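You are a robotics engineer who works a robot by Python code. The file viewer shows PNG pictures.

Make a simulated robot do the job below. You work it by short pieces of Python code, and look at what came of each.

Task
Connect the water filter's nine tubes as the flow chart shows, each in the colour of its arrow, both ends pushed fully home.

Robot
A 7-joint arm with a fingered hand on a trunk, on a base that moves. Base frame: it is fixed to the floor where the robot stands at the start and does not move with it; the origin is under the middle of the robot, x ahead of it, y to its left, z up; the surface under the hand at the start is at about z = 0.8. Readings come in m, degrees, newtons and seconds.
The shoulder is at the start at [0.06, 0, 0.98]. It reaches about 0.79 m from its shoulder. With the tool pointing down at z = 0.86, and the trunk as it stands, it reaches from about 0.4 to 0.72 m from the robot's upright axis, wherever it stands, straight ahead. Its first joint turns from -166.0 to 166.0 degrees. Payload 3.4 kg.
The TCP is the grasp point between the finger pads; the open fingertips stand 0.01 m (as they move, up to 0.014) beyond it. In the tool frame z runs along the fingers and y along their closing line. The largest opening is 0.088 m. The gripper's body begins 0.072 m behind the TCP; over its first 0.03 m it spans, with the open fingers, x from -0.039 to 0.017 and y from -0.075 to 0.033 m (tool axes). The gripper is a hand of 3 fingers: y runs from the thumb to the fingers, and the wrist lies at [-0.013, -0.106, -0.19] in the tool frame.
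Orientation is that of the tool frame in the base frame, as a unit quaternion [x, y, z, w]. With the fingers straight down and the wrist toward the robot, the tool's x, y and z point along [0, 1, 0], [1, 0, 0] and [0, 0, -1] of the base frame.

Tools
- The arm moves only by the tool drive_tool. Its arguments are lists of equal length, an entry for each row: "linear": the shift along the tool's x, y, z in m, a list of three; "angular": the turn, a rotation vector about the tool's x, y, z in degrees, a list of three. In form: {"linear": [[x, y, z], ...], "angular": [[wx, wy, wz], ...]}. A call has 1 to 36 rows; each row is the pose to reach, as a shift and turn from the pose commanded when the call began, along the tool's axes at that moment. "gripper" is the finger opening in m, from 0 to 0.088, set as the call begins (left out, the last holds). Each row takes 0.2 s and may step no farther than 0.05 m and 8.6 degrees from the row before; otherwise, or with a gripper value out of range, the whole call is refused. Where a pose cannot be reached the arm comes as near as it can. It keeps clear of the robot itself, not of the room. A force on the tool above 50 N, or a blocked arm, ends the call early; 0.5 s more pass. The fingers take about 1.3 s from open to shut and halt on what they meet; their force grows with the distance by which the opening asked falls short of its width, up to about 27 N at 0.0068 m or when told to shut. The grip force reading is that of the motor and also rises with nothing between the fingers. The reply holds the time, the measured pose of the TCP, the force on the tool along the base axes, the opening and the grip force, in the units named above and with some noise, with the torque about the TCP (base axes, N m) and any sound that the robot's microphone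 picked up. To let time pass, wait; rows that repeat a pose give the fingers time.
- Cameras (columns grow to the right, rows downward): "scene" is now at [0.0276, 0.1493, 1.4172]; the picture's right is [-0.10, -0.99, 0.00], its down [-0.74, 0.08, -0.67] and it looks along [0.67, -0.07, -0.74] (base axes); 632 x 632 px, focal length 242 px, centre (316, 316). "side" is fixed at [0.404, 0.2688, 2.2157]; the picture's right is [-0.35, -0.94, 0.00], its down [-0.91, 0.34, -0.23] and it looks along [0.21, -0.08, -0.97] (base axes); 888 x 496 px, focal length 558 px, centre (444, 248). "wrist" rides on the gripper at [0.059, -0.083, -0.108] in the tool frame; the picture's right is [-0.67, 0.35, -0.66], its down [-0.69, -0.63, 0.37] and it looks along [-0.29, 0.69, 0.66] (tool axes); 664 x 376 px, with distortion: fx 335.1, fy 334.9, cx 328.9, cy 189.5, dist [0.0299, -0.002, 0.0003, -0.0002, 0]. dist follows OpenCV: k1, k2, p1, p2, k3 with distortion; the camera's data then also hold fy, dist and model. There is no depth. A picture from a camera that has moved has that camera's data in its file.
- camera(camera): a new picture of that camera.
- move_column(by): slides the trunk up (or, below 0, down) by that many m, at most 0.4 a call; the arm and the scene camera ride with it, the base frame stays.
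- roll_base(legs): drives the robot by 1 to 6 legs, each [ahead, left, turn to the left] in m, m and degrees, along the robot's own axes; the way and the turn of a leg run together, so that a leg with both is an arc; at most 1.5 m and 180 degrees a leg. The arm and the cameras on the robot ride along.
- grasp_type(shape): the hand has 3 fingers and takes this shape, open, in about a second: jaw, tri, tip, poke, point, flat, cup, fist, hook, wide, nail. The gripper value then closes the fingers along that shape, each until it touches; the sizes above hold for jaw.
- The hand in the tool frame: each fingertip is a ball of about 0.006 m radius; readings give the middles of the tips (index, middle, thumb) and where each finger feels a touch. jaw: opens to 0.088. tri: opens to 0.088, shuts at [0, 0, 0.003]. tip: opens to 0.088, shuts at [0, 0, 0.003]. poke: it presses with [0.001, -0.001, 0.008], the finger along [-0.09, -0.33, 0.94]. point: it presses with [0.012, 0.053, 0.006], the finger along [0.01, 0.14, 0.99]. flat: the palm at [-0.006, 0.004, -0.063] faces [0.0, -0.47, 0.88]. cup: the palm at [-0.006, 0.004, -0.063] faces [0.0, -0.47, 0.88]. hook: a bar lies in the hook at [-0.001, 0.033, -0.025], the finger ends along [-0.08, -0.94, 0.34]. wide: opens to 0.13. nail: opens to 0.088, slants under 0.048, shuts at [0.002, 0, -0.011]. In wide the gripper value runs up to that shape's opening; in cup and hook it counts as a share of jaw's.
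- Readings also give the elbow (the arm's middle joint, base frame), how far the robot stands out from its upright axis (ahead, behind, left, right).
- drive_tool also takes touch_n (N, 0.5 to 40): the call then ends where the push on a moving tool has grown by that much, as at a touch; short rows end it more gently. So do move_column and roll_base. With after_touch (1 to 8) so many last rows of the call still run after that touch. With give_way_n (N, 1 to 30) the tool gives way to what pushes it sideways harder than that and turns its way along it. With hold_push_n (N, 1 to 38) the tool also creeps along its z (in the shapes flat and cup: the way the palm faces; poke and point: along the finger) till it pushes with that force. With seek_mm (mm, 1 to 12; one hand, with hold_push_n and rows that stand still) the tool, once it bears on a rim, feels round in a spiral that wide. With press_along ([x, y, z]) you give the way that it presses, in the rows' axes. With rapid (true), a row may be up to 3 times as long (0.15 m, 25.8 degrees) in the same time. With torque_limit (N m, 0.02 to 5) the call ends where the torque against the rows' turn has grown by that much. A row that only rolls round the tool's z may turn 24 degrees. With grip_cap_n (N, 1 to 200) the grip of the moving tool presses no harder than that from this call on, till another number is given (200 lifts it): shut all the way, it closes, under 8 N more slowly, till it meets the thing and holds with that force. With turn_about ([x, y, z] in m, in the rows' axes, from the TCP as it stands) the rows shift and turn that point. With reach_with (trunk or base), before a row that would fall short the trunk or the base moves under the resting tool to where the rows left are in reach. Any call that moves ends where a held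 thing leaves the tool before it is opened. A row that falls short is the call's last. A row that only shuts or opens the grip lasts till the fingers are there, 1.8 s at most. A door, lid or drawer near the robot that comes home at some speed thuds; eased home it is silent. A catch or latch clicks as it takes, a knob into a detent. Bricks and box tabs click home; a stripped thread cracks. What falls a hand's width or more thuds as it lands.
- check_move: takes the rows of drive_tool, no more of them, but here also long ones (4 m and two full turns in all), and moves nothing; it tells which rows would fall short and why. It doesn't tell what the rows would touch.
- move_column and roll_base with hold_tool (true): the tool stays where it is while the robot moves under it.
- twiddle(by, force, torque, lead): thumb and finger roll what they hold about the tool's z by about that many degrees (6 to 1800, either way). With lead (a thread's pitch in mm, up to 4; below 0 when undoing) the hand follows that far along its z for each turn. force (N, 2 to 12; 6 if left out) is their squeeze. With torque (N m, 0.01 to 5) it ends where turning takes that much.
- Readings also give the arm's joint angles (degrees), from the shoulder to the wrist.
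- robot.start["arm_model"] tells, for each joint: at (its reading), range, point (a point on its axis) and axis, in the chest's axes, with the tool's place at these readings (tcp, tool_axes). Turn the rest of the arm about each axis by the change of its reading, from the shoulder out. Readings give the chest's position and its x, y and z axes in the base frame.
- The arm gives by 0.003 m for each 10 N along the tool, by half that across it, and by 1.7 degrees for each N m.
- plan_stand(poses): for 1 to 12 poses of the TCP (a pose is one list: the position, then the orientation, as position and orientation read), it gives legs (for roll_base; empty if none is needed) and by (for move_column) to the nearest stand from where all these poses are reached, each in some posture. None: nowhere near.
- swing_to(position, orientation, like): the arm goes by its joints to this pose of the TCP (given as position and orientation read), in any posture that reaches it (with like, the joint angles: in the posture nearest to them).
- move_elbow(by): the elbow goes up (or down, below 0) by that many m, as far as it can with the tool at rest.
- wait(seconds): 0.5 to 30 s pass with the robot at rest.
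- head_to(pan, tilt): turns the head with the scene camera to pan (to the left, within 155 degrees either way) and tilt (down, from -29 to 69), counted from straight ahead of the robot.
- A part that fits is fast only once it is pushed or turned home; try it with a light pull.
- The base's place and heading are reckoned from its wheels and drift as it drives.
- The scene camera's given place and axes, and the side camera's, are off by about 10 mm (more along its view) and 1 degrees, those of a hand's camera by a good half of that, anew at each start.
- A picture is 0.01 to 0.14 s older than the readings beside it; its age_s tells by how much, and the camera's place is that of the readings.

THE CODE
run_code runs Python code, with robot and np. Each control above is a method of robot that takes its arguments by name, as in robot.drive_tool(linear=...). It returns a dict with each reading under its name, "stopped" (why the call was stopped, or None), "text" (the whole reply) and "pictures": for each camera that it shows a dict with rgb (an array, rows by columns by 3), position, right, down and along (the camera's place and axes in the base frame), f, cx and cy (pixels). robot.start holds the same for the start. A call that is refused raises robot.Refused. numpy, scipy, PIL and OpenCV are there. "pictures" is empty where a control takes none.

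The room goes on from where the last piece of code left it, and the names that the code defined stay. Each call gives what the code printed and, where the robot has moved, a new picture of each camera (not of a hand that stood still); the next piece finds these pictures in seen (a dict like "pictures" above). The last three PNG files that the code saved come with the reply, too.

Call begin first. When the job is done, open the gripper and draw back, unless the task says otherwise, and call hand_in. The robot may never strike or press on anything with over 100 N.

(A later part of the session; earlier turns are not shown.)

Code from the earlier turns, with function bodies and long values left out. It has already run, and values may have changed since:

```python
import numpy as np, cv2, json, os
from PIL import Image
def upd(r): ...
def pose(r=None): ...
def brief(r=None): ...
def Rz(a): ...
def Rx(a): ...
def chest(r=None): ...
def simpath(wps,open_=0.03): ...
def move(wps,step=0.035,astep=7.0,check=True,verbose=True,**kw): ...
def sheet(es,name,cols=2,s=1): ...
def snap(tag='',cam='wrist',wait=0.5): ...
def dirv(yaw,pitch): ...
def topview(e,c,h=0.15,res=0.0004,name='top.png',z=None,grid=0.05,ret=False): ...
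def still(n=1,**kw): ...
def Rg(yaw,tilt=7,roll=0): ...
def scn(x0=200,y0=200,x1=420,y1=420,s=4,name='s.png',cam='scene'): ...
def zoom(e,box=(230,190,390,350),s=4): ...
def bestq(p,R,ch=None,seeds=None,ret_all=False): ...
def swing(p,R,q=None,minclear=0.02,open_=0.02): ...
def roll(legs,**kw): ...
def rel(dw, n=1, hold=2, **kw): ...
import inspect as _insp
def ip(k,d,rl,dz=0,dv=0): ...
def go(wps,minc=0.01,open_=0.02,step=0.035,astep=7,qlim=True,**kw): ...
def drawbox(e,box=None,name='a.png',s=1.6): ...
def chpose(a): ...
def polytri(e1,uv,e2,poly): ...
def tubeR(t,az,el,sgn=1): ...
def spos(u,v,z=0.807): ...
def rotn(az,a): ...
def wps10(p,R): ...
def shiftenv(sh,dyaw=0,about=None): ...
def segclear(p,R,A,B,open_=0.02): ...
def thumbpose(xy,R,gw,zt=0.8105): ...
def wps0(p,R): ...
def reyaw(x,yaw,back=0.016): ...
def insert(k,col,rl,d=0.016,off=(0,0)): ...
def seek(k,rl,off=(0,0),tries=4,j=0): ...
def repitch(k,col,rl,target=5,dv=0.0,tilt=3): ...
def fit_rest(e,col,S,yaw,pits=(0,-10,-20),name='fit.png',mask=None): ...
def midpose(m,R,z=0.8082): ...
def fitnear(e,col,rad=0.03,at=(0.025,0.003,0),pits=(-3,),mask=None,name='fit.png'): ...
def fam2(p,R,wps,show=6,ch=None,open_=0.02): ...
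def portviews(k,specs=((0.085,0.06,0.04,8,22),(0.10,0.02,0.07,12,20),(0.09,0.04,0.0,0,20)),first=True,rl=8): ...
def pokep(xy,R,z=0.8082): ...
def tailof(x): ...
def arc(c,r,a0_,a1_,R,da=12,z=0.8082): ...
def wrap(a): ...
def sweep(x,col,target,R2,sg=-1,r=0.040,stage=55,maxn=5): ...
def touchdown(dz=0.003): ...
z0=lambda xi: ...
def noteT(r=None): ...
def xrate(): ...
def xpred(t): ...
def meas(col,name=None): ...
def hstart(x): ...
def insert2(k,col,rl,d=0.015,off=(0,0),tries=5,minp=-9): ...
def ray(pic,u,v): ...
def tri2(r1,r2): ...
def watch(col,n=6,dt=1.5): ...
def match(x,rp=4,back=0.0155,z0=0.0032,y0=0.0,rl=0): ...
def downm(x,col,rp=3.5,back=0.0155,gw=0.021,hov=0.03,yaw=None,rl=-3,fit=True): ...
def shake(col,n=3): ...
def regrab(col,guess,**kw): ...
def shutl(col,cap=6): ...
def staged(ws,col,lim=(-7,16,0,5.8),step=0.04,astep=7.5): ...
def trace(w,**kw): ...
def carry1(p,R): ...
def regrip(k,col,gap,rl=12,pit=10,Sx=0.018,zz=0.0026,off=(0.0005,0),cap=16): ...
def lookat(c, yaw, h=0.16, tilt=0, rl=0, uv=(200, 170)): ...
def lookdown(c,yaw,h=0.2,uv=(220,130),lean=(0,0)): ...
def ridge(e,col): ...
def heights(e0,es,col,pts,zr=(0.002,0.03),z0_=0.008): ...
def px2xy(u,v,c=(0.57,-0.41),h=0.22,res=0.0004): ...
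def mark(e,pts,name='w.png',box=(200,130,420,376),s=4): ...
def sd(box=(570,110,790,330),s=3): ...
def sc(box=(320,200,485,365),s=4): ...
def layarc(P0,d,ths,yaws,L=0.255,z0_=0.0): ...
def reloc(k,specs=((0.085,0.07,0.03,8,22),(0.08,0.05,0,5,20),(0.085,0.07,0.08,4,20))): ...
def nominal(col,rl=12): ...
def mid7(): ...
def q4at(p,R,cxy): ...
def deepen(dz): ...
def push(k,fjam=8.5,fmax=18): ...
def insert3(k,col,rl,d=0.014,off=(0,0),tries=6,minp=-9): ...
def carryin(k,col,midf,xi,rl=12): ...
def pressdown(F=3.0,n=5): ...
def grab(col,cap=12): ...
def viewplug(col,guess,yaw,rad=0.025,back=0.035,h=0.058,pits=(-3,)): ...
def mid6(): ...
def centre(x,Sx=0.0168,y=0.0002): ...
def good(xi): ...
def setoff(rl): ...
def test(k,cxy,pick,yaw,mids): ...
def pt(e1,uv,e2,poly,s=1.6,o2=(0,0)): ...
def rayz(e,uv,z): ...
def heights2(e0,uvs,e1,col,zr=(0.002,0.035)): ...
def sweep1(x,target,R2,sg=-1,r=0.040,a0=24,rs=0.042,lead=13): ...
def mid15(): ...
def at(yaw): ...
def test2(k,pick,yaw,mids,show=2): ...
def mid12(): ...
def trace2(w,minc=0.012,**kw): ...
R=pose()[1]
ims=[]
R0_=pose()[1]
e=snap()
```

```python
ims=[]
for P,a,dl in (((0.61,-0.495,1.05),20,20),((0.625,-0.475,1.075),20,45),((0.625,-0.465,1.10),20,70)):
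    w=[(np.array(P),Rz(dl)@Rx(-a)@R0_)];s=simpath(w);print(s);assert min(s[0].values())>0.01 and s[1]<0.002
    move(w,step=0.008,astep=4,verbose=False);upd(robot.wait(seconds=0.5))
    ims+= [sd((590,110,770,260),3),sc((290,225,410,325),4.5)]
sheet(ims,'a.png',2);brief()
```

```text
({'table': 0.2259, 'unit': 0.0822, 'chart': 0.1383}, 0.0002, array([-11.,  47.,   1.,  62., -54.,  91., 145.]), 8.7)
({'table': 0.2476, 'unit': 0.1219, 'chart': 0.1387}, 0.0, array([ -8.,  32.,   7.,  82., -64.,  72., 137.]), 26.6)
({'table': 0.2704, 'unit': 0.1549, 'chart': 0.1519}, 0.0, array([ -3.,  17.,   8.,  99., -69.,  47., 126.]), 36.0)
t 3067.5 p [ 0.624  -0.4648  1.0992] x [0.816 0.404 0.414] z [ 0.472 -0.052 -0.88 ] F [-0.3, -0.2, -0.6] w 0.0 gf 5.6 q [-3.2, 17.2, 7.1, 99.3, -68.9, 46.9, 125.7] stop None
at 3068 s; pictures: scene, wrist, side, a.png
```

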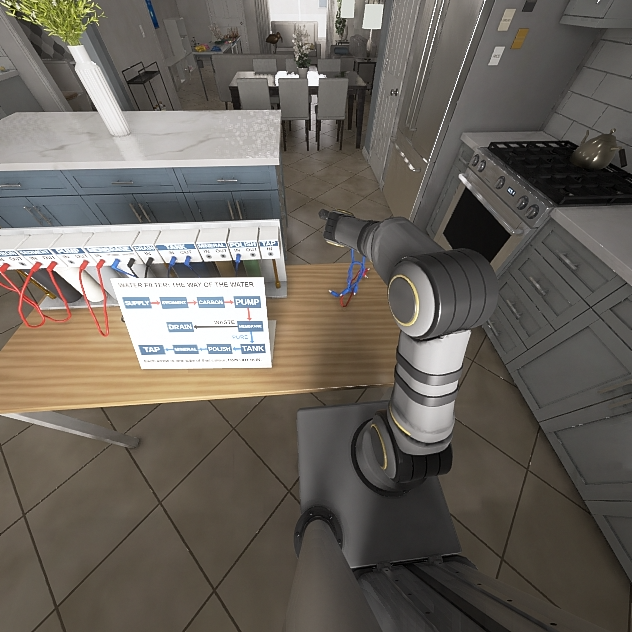

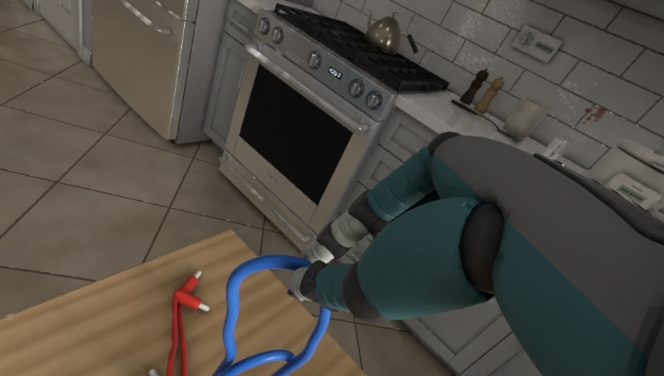

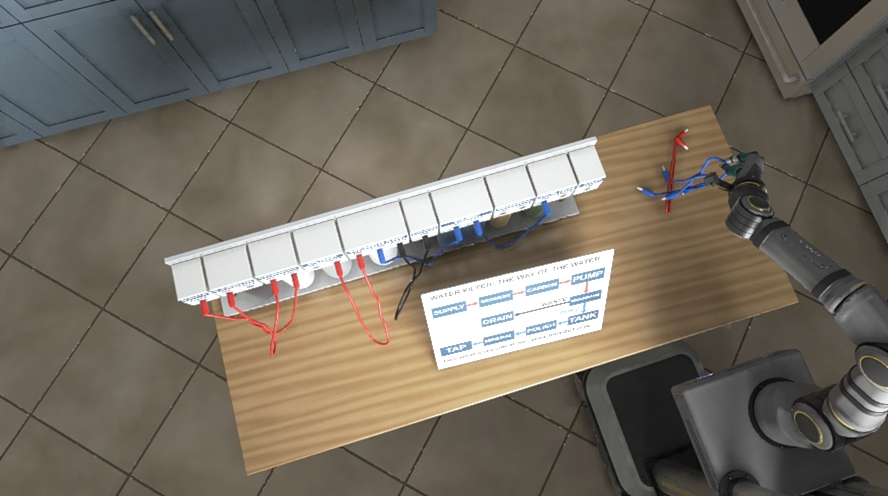

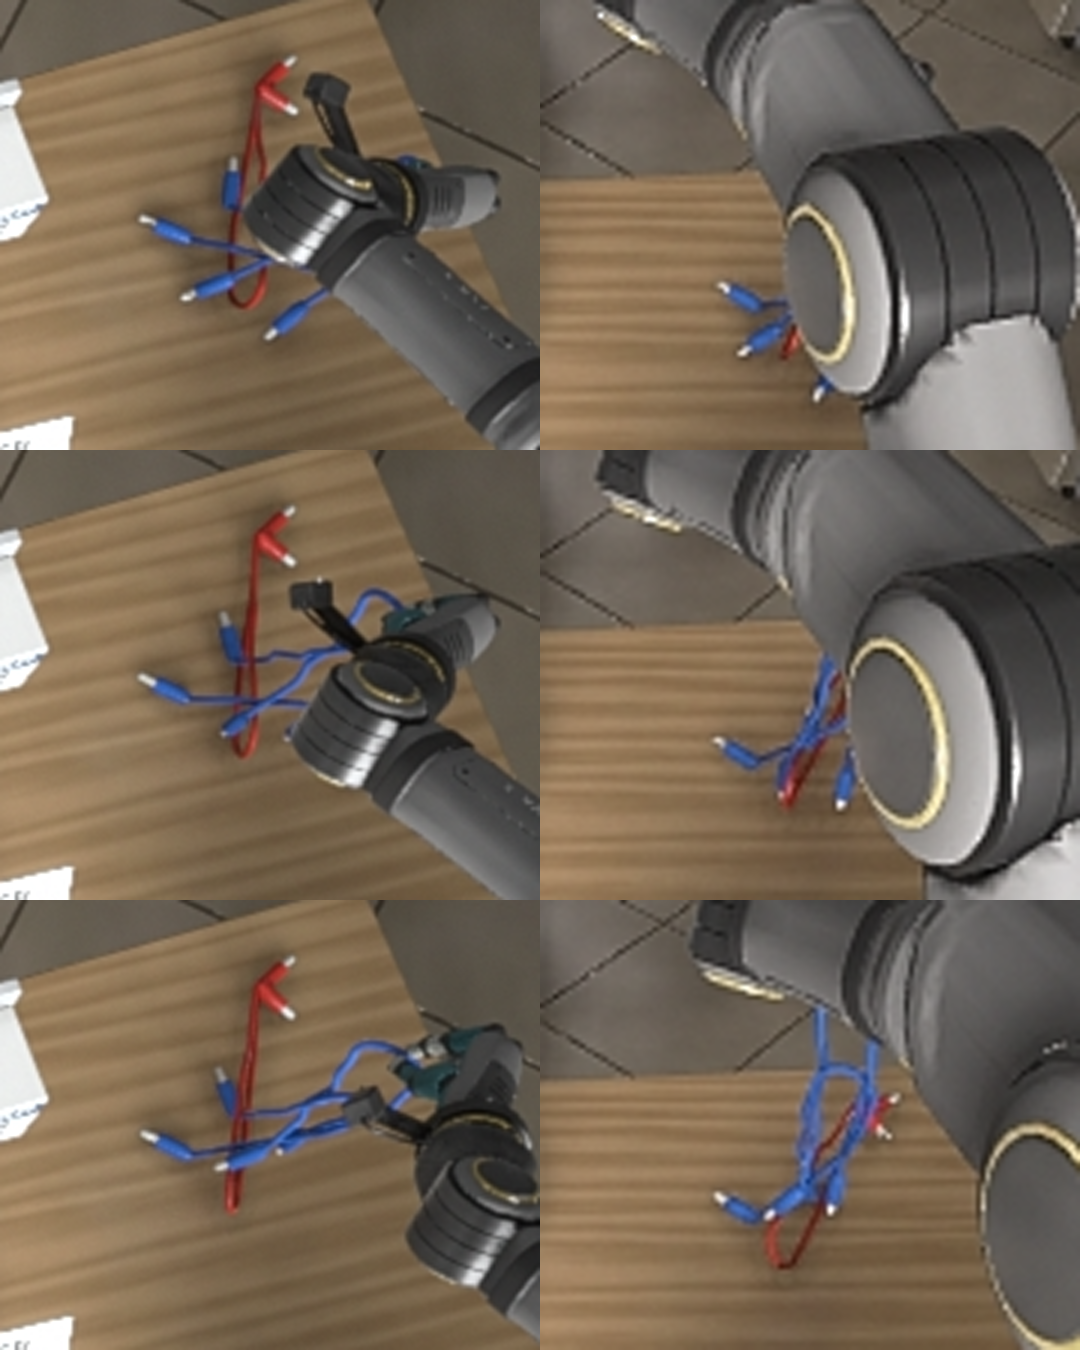

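```python
ims=[]
R=pose()[1]
for P in ((0.63,-0.46,1.125),(0.635,-0.455,1.15),(0.635,-0.455,1.175)):
    w=[(np.array(P),R)];s=simpath(w);assert min(s[0].values())>0.01 and s[1]<0.002
    move(w,step=0.006,astep=4,verbose=False);upd(robot.wait(seconds=1))
    ims+= [sd((620,110,800,260),3),sc((300,225,400,315),5)]
sheet(ims,'a.png',2);brief()
```

```text
t 3078.0 p [ 0.6348 -0.4545  1.1744] x [0.816 0.404 0.414] z [ 0.472 -0.052 -0.88 ] F [0.1, -0.3, -0.2] w 0.0 gf 6.4 q [-2.9, 15.9, 9.3, 87.0, -59.3, 54.5, 111.0] stop None
at 3078 s; pictures: scene, wrist, side, a.png
```

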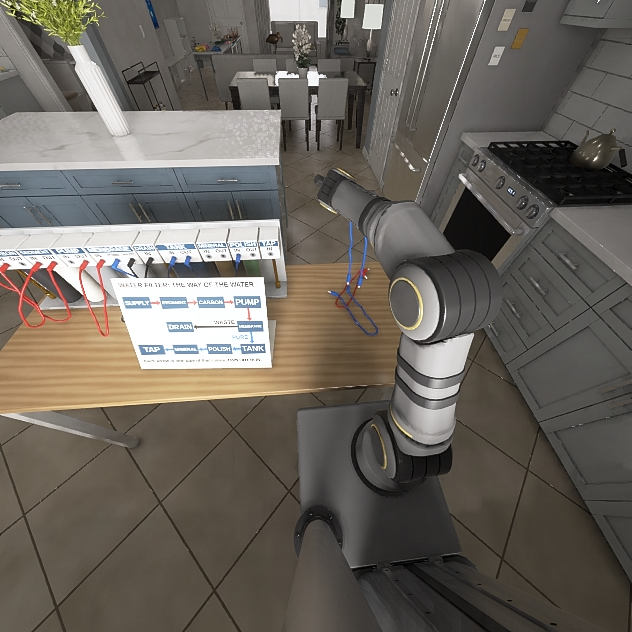

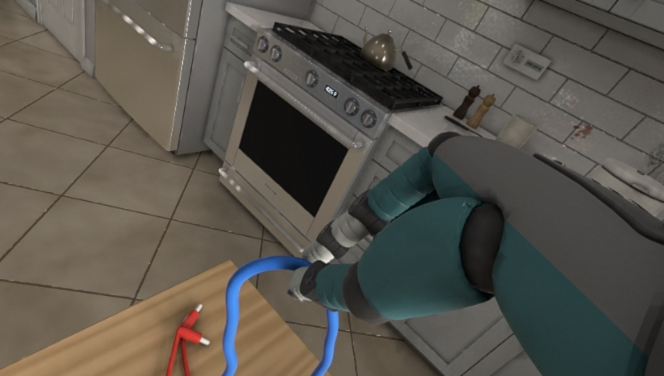

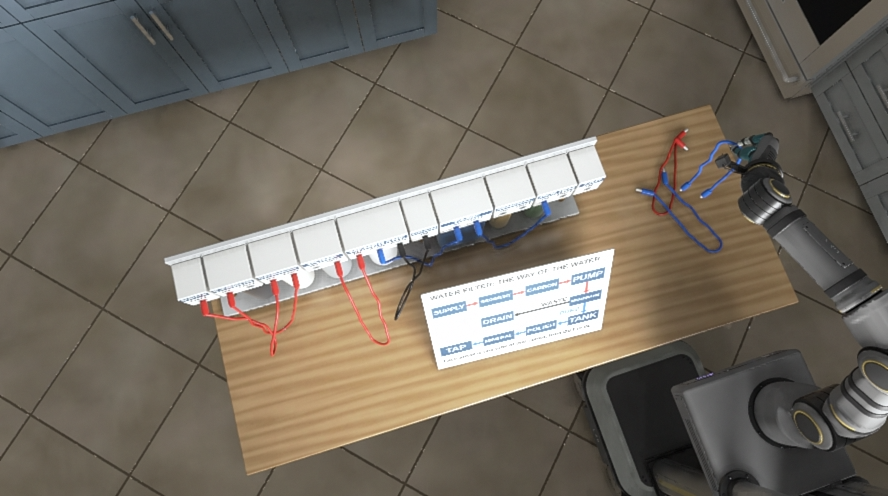

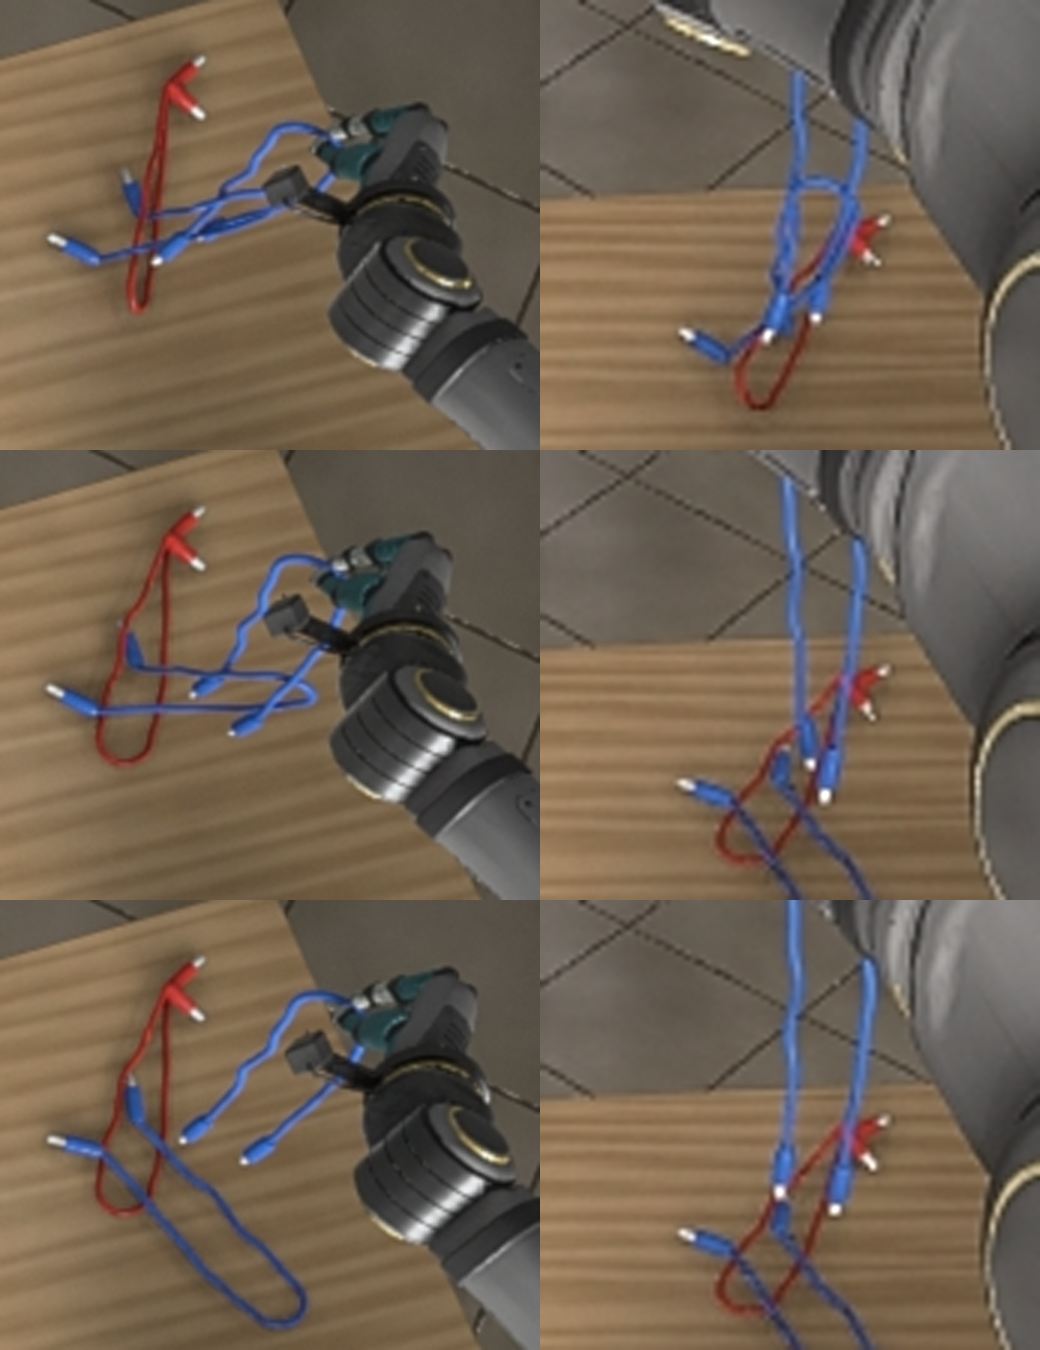

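```python
w=[(np.array((0.54,-0.43,1.16)),Rz(85)@Rx(-15)@R0_)];s=simpath(w);print(s);assert min(s[0].values())>0.01 and s[1]<0.002
move(w,step=0.012,astep=4)
roll([[0.006,0.27,0]],hold_tool=True);brief()
e=scn(560,100,800,330,3,cam='side');topview(e,(0.57,-0.42),h=0.25,res=0.0006)
```

```text
({'table': 0.3055, 'unit': 0.2246, 'chart': 0.2362}, 0.0, array([ -0.,  -7.,  10., 114., -48.,  41.,  96.]), 33.1)
t 3080.3 p [ 0.5389 -0.4313  1.1617] x [0.717 0.598 0.358] z [ 0.394  0.077 -0.916] F [0.3, -0.1, -0.6] w 0.0 gf 6.2 q [-0.8, -7.4, 8.9, 114.1, -48.2, 40.4, 95.7] stop None
roll stop: None None
chest [ 0.0471 -0.1509  1.1057] hdg -2.75
t 3087.9 p [ 0.5375 -0.4453  1.1603] x [0.718 0.597 0.358] z [ 0.394  0.074 -0.916] F [0.4, -0.5, 1.0] w 0.0 gf 6.2 q [13.8, 5.7, -23.4, 100.4, 17.7, 24.0, 8.2] stop None
at 3088 s; pictures: scene, wrist, side, s.png, top.png
```

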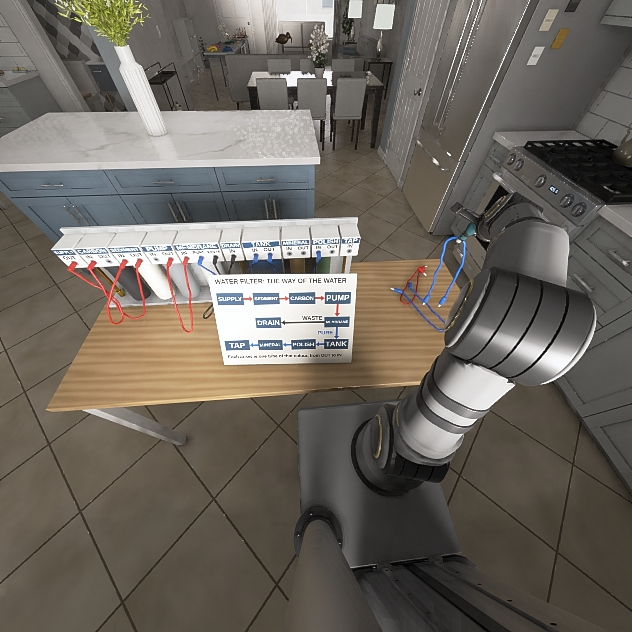

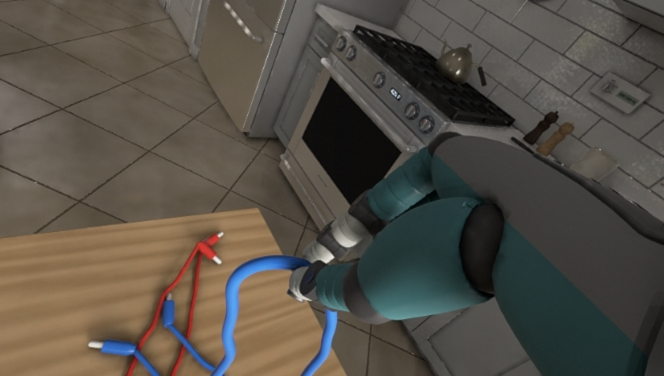

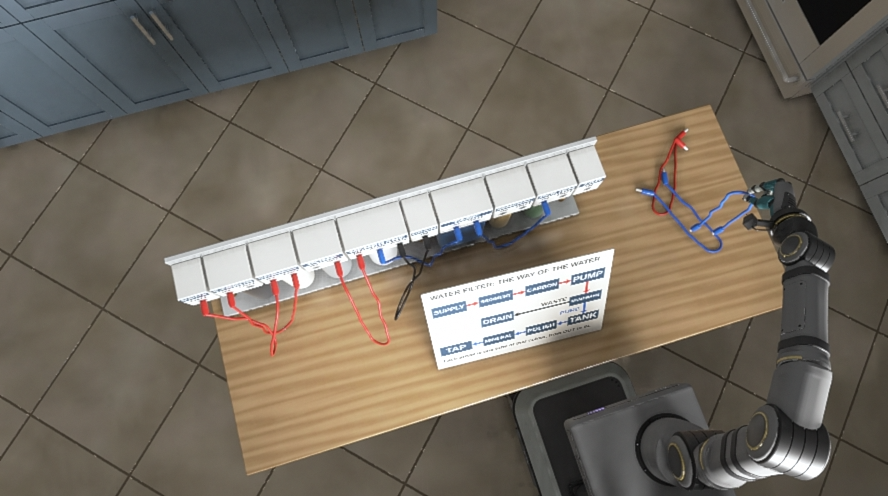

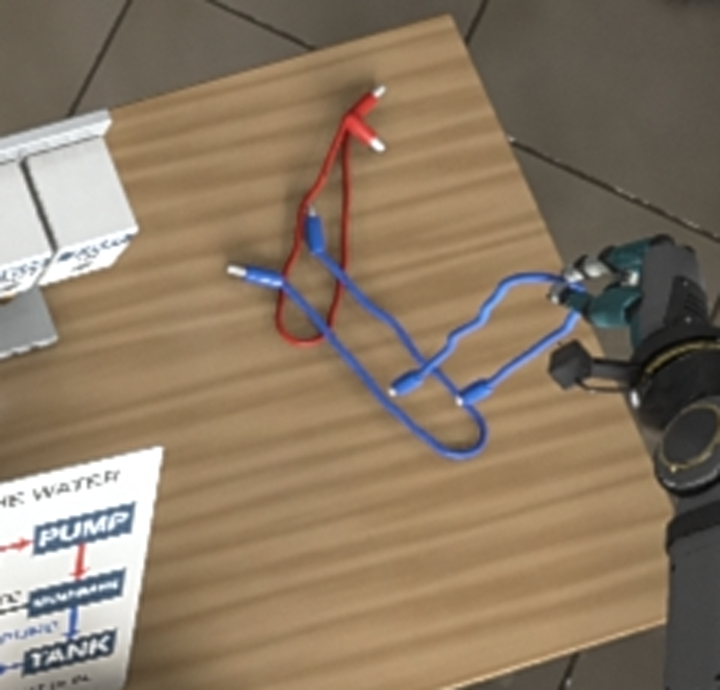

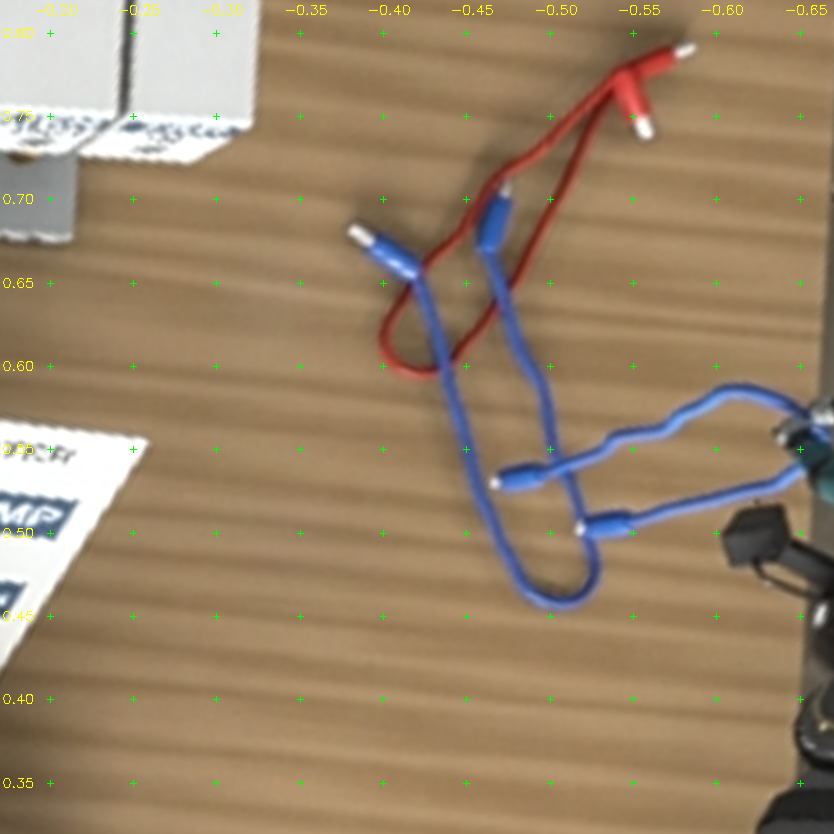

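```python
P0=np.array([0.405,-0.40,0.80]);d=dirv(26,0)
def lp(s_,h,dl,a): return (P0+d*s_+[0,0,h],Rz(dl)@Rx(-a)@R0_)
W=[((0.46,-0.41,1.14),Rz(105)@Rx(-15)@R0_),lp(0.005,0.31,118,15),lp(0.03,0.275,120,15),lp(0.08,0.25,122,14),lp(0.14,0.205,124,12),lp(0.195,0.145,124,8),lp(0.235,0.085,124,4),lp(0.255,0.04,124,1),lp(0.262,0.018,124,0)]
for i in range(2,len(W)+1): print(simpath(W[:i]))
```

```text
({'table': 0.3015, 'unit': 0.265, 'chart': 0.2384}, 0.0001, array([ 25.,  -5., -33., 121.,  57.,  51., -67.]), 26.1)
({'table': 0.2665, 'unit': 0.265, 'chart': 0.2158}, 0.0001, array([ 23.,   0., -32., 123.,  65.,  48., -76.]), 24.3)
({'table': 0.2417, 'unit': 0.2242, 'chart': 0.1806}, 0.0001, array([ 19.,   6., -28., 121.,  72.,  43., -78.]), 24.3)
({'table': 0.1972, 'unit': 0.1645, 'chart': 0.1344}, 0.0001, array([ 15.,  17., -23., 117.,  82.,  37., -83.]), 24.3)
({'table': 0.1381, 'unit': 0.1108, 'chart': 0.0683}, 0.0001, array([ 12.,  29., -18., 109.,  91.,  29., -87.]), 24.3)
({'table': 0.079, 'unit': 0.0733, 'chart': 0.0453}, 0.0001, array([  9.,  42., -15., 100.,  96.,  23., -88.]), 24.3)
({'table': 0.0337, 'unit': 0.0558, 'chart': 0.0453}, 0.0001, array([  7.,  51., -13.,  93.,  97.,  19., -88.]), 24.3)
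({'table': 0.0116, 'unit': 0.0501, 'chart': 0.0453}, 0.0001, array([  7.,  55., -13.,  89.,  98.,  18., -88.]), 24.3)
at 3088 s; pictures: none, as the robot has not moved
```

```python
ims=[]
move(W[:2],step=0.012,astep=4,verbose=False);upd(robot.wait(seconds=1.5));ims.append(sd((580,150,800,340),2.4))
move(W[2:4],step=0.008,astep=4,verbose=False);ims.append(sd((580,150,800,340),2.4))
move(W[4:6],step=0.008,astep=4,verbose=False);ims.append(sd((580,150,800,340),2.4))
move(W[6:8],step=0.008,astep=4);upd(robot.wait(seconds=0.5));ims.append(sd((580,150,800,340),2.4))
sheet(ims,'a.png',2)
```

```text
t 3107.0 p [ 0.6339 -0.288   0.8383] x [0.234 0.954 0.185] z [ 0.06   0.176 -0.983] F [0.4, 0.0, 0.1] w 0.0 gf 6.0 q [7.6, 50.9, -13.2, 92.4, 96.3, 19.4, -87.3] stop None
at 3107 s; pictures: scene, wrist, side, a.png
```

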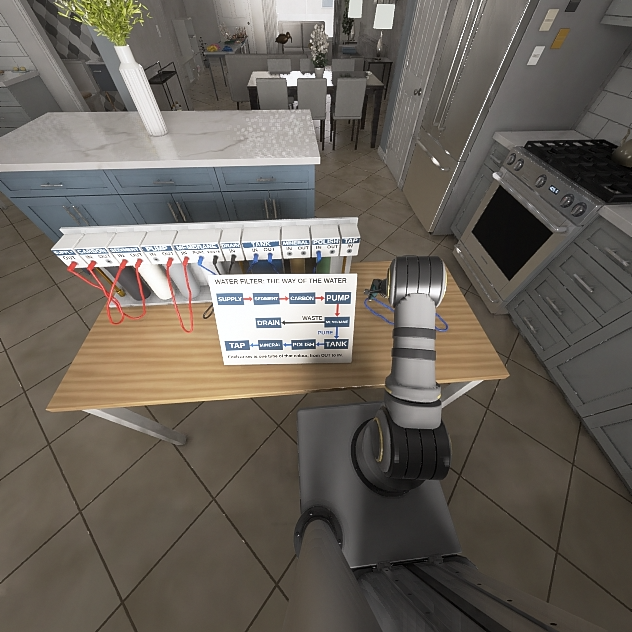

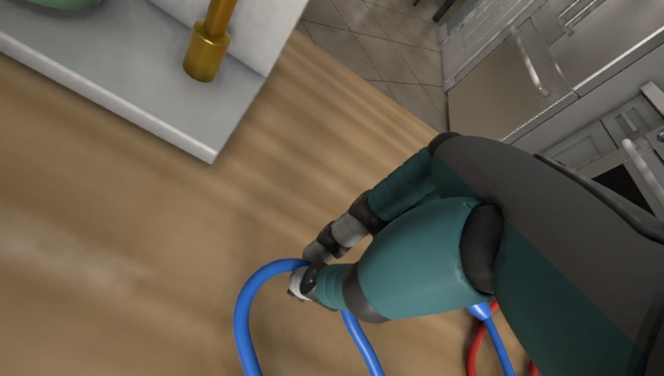

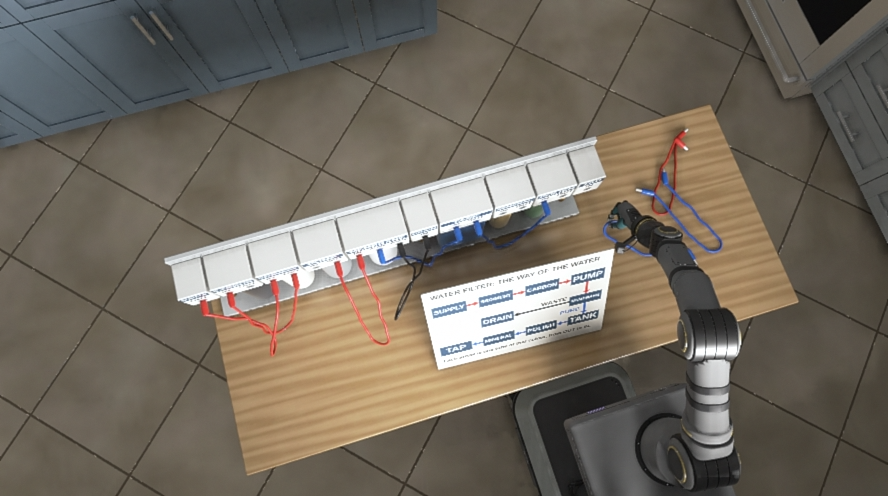

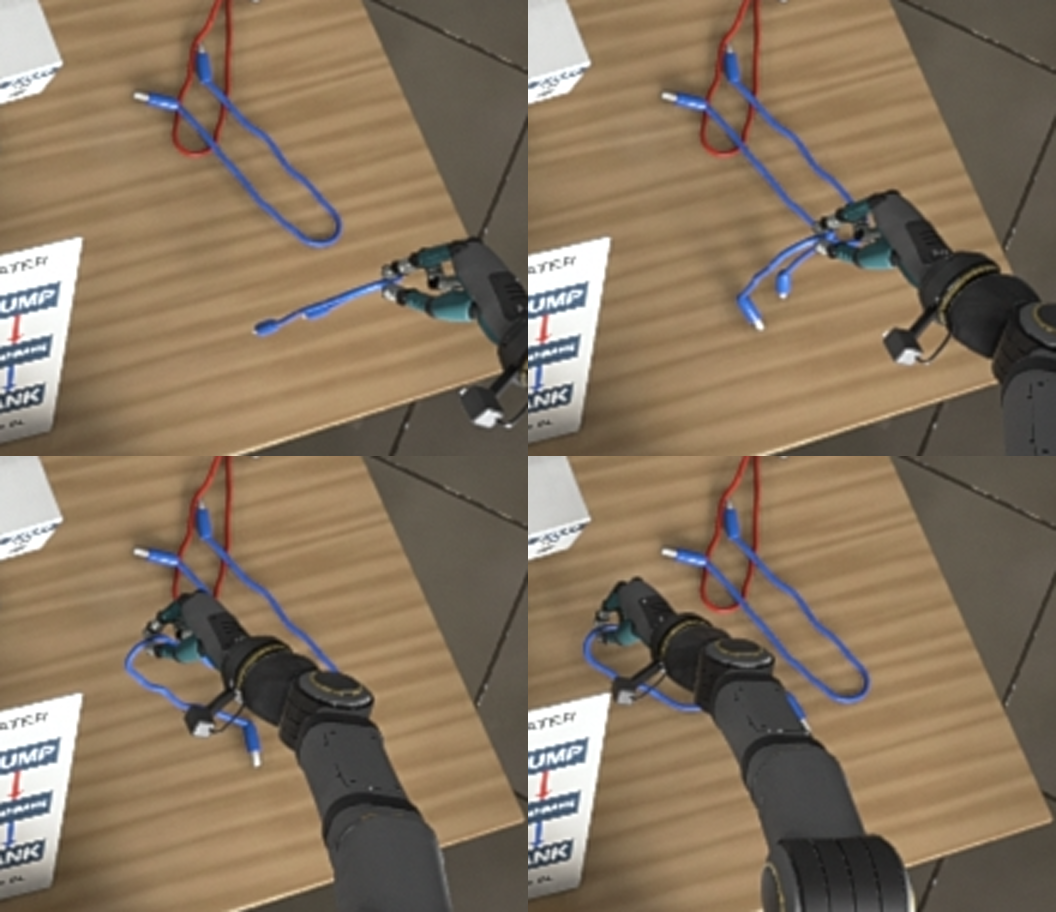

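```python
w=[(np.array([0.642,-0.272,0.825]),W[-1][1]),(np.array([0.645,-0.265,0.815]),W[-1][1])];print(simpath(w))
move(w,step=0.006,verbose=False);still(3,gripper=0.016)
rel([0,0,0.03],3,0);e=snap();Image.fromarray(zoom(e,(180,150,420,376),3)).save('b.png')
w=[((0.62,-0.29,0.92),Rg(60,5,0)),((0.56,-0.33,0.95),Rg(10,0,0)),lookdown((0.53,-0.38),-35,h=0.25,uv=(200,170))];print(w[-1][0],simpath(w))
go(w,qlim=False);e0=snap();topview(e0,(0.53,-0.38),h=0.18,res=0.0004);brief()
```

```text
({'table': 0.0086, 'unit': 0.0302, 'chart': 0.0318}, 0.0, array([  5.,  55., -11.,  90., 101.,  16., -90.]), 56.1)
[ 0.4764 -0.347   0.9208] ({'table': 0.0581, 'unit': 0.0399, 'chart': 0.0218}, 0.0002, array([-27.,  59., -74., 104.,  59.,  69.,  55.]), 42.8)
t 3117.3 p [ 0.4767 -0.3499  0.9235] x [ 0.825 -0.565 -0.02 ] z [ 0.308  0.478 -0.823] F [0.1, -0.6, 0.2] w 0.0166 gf 0.0 q [-26.3, 59.0, -74.1, 103.1, 58.6, 69.4, 55.4] stop None
at 3117 s; pictures: scene, wrist, side, b.png, top.png
```

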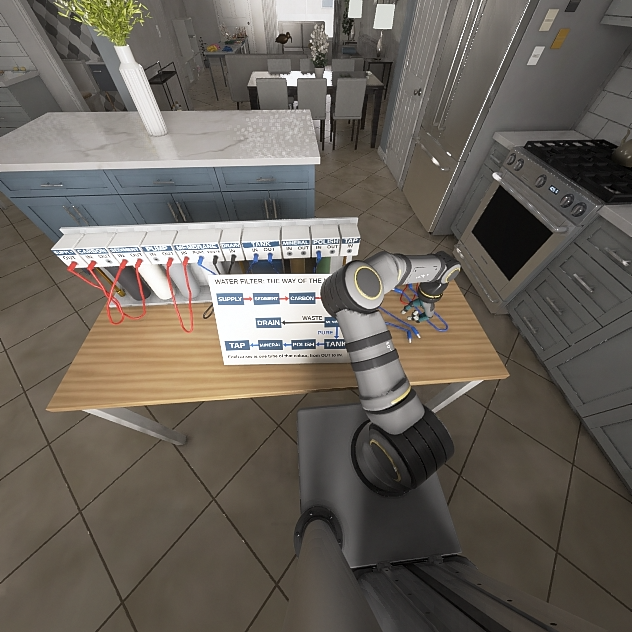

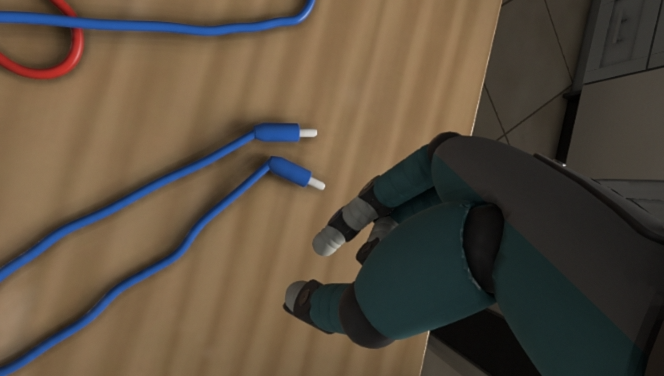

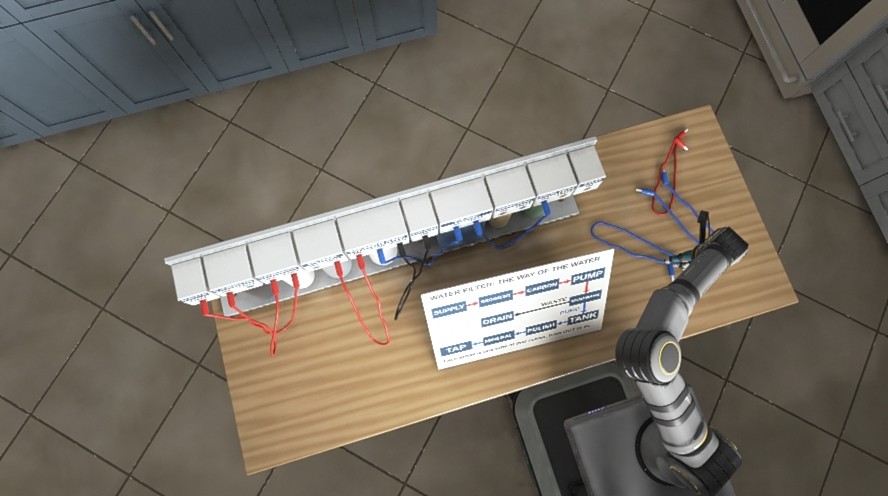

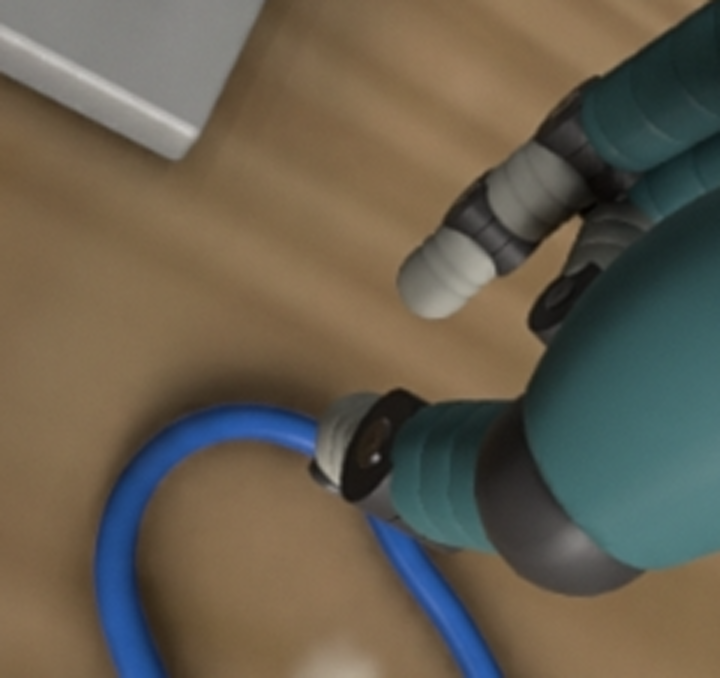

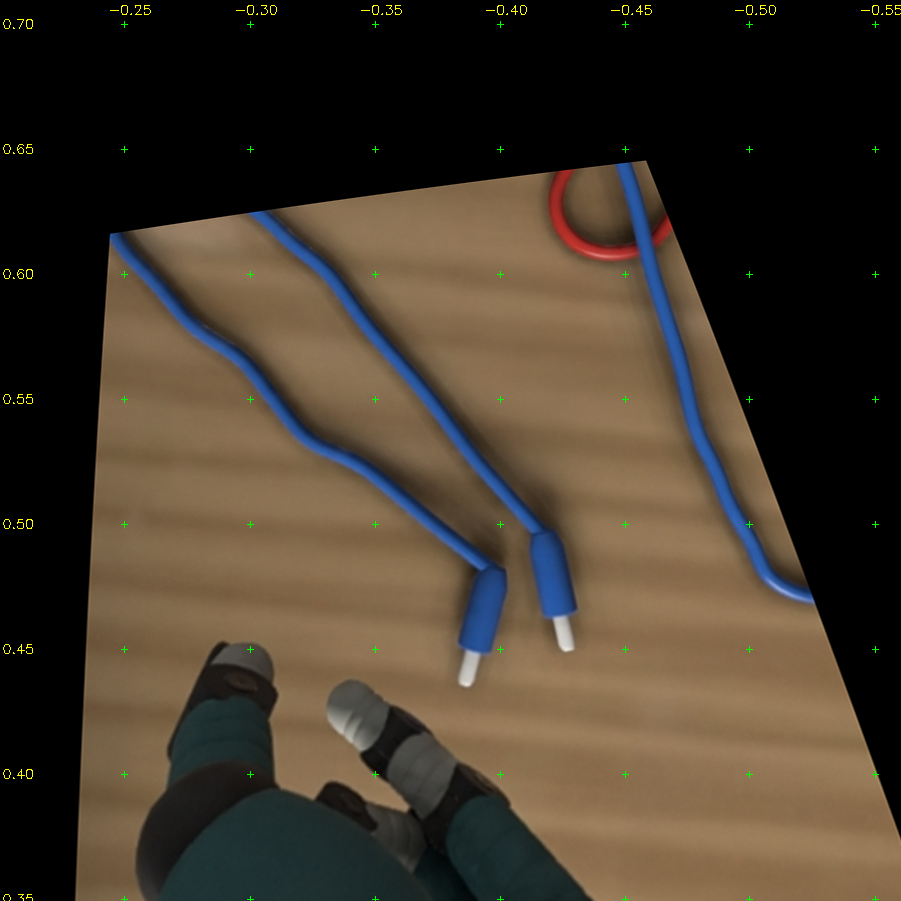

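```python
go([((0.48,-0.38,1.10),Rg(-30,0,0))],qlim=False)
p=np.array([0.52,-0.30,1.17]);R=Rg(-10,5,0)
for c_,q in bestq(p,R,ret_all=True)[:4]: print(round(c_,1),q.round(0))
swing(p,R)
upd(robot.grasp_type(shape='jaw'));still(3,gripper=0.02)
print([ (k,q4at(*ip(k,-0.018,12),chest()[0][:2])) for k in (13,14,16,17)])
```

```text
1.0 [ -7.  13. -11.  83. -35.  84.  99.]
1.0 [  8.  13.   6.  83. -39.  85. 101.]
1.1 [-21.  14. -28.  83. -31.  82.  96.]
1.2 [ 15.  13.  15.  83. -41.  86. 102.]
t 3121.7 p [ 0.5197 -0.3     1.1708] x [ 0.981 -0.173  0.084] z [ 0.083 -0.013 -0.996] F [-0.2, 0.4, 0.3] w 0.0166 gf 0.1 q [-8.8, 13.4, -13.7, 81.7, -34.2, 83.6, 97.8] stop None
[(13, (np.float64(4.0), 0.0254)), (14, (np.float64(4.0), 0.01)), (16, (np.float64(42.0), 0.0)), (17, (np.float64(48.0), 0.0))]
at 3125 s; pictures: scene, wrist, side
```

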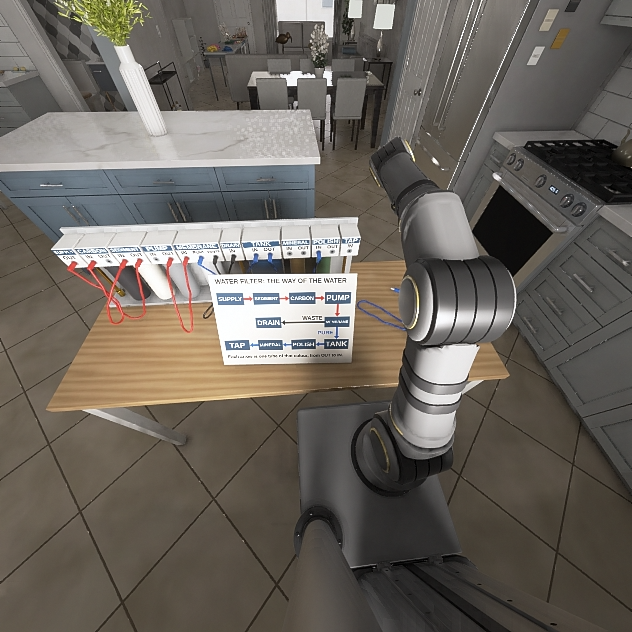

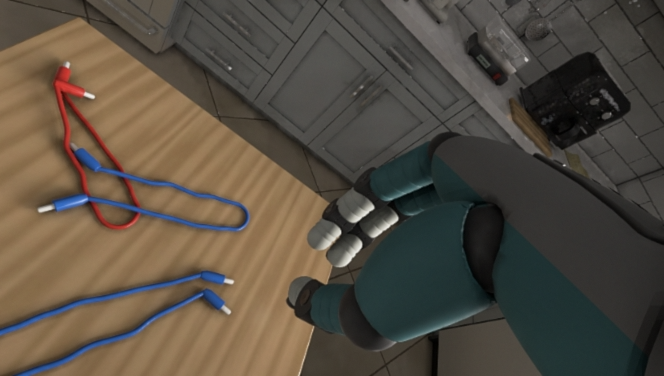

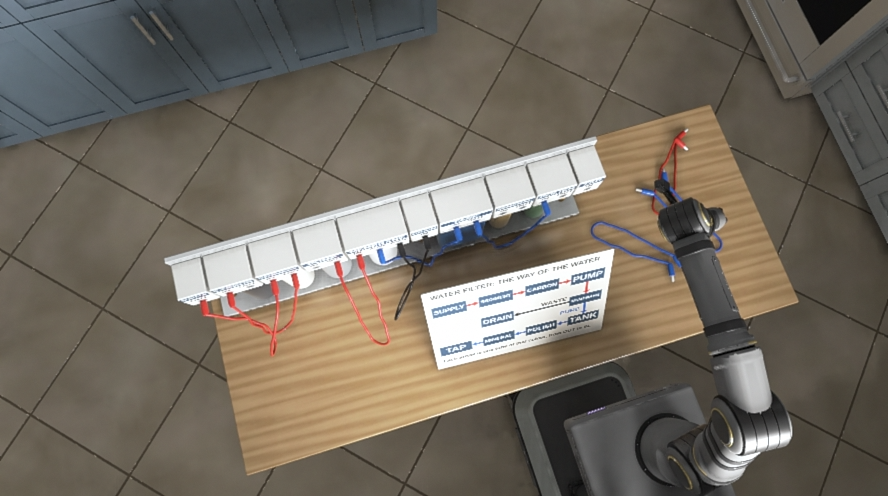

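```python
reloc(16,specs=((0.085,0.07,0.05,8,22),(0.08,0.06,-0.02,5,20),(0.085,0.07,0.10,4,20)))
print([ (k,q4at(*ip(k,-0.018,12),chest()[0][:2])) for k in (16,17)],chest()[0])
```

```text
ports seen [14, 16, 17]
shift mm/deg [ 1.92 -3.85 -0.49 -0.01] sd [0.33 0.21 0.47 0.02] rms px 0.33
ports seen [13, 14, 16, 17]
shift mm/deg [-0.85 -0.4  -0.07 -0.01] sd [0.15 0.11 0.39 0.02] rms px 0.34
[13, 14, 16, 17]
[16, 17]
[13, 14, 16, 17]
reloc 3 views shift [ 0.39 -0.05 -0.19 -0.18] sd [0.42 0.43 0.37 0.06] px 0.19 last dv [-0.3 -0.3  0.5]
[ 0.0013 -0.0043 -0.0004] [ 0.6961 -0.1393  1.0214] -3.4569435151905785
[(16, (np.float64(40.0), 0.0)), (17, (np.float64(47.0), 0.0))] [ 0.0465 -0.1502  1.1049]
at 3134 s; pictures: scene, wrist, side, a.png
```

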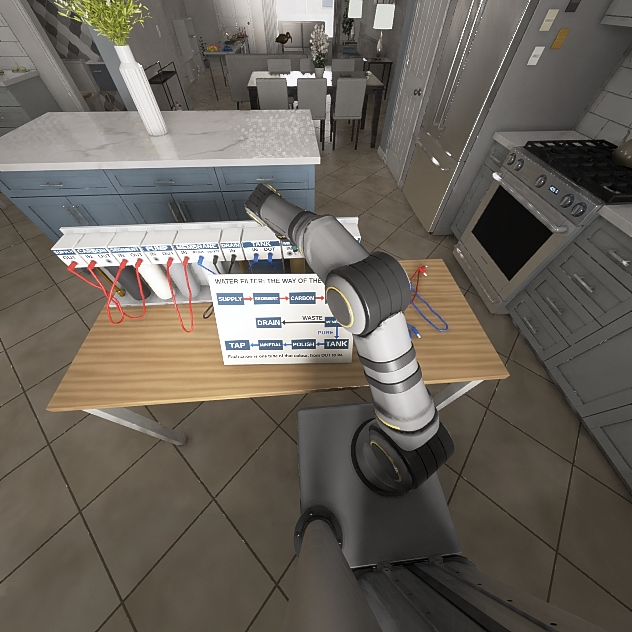

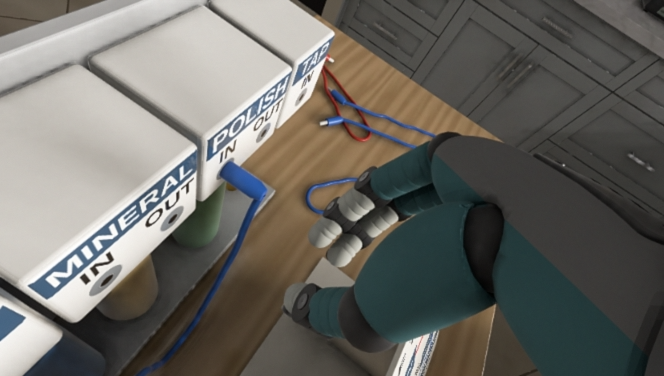

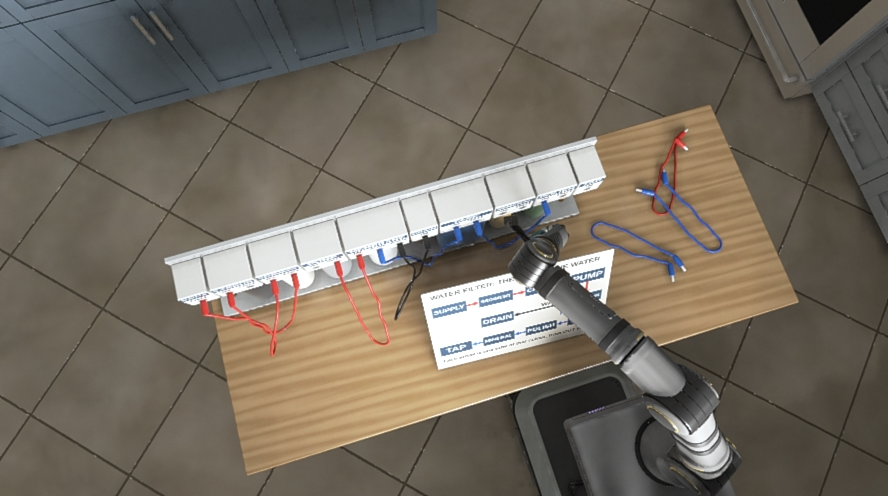

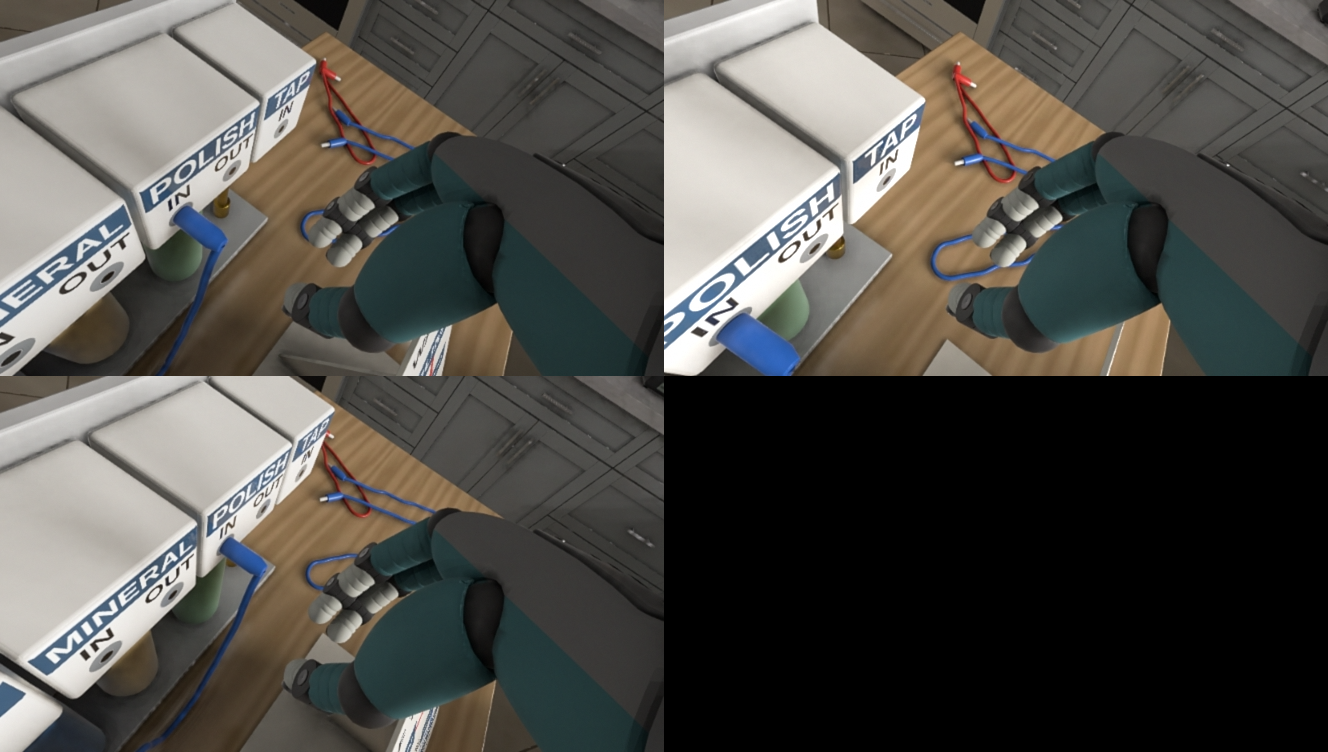

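```python
nominal('b')
def mid16(): return [((0.515,-0.41,0.87),Rg(-39,4,0)),((0.56,-0.355,0.98),Rg(-24,4,2)),((0.61,-0.255,1.05),Rg(-9,4,8)),ip(16,0.045,12,0.012,-0.01)]
test2(16,(0.507,-0.43),-46,[((0.515,-0.41,0.87),-39,0),((0.56,-0.355,0.98),-24,2),((0.61,-0.255,1.05),-9,8)],show=3)
go([ip(16,0.06,12,0.04)],minc=0.006,qlim=False)
print(simpath([ip(16,0.045,12,0.012,-0.01),ip(16,-0.018,12)]))
trace2(mid16()[::-1]);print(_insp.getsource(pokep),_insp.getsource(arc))
```

```text
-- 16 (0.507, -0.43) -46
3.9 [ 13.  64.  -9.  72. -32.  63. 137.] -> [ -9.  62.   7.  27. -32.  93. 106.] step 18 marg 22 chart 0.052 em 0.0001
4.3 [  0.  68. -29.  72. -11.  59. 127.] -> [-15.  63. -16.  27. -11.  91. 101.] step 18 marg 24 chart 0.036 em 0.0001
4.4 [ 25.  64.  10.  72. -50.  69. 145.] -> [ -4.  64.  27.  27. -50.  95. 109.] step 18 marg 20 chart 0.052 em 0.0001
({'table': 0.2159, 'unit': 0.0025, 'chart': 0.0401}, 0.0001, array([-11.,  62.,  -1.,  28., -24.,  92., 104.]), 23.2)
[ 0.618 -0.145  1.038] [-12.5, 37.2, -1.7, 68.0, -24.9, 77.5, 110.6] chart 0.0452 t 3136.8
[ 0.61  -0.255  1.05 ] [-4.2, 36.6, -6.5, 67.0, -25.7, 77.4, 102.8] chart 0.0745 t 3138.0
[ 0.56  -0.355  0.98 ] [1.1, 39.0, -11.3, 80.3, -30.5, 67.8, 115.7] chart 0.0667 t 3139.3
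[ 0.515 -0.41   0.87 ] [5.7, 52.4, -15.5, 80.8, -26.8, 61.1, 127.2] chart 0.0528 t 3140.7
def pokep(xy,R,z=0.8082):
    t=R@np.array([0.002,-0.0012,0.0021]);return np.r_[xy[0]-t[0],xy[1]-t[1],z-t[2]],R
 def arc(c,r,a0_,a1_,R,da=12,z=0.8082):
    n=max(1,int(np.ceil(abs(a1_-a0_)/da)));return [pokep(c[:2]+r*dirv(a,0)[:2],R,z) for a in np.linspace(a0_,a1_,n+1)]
at 3141 s; pictures: scene, wrist, side
```

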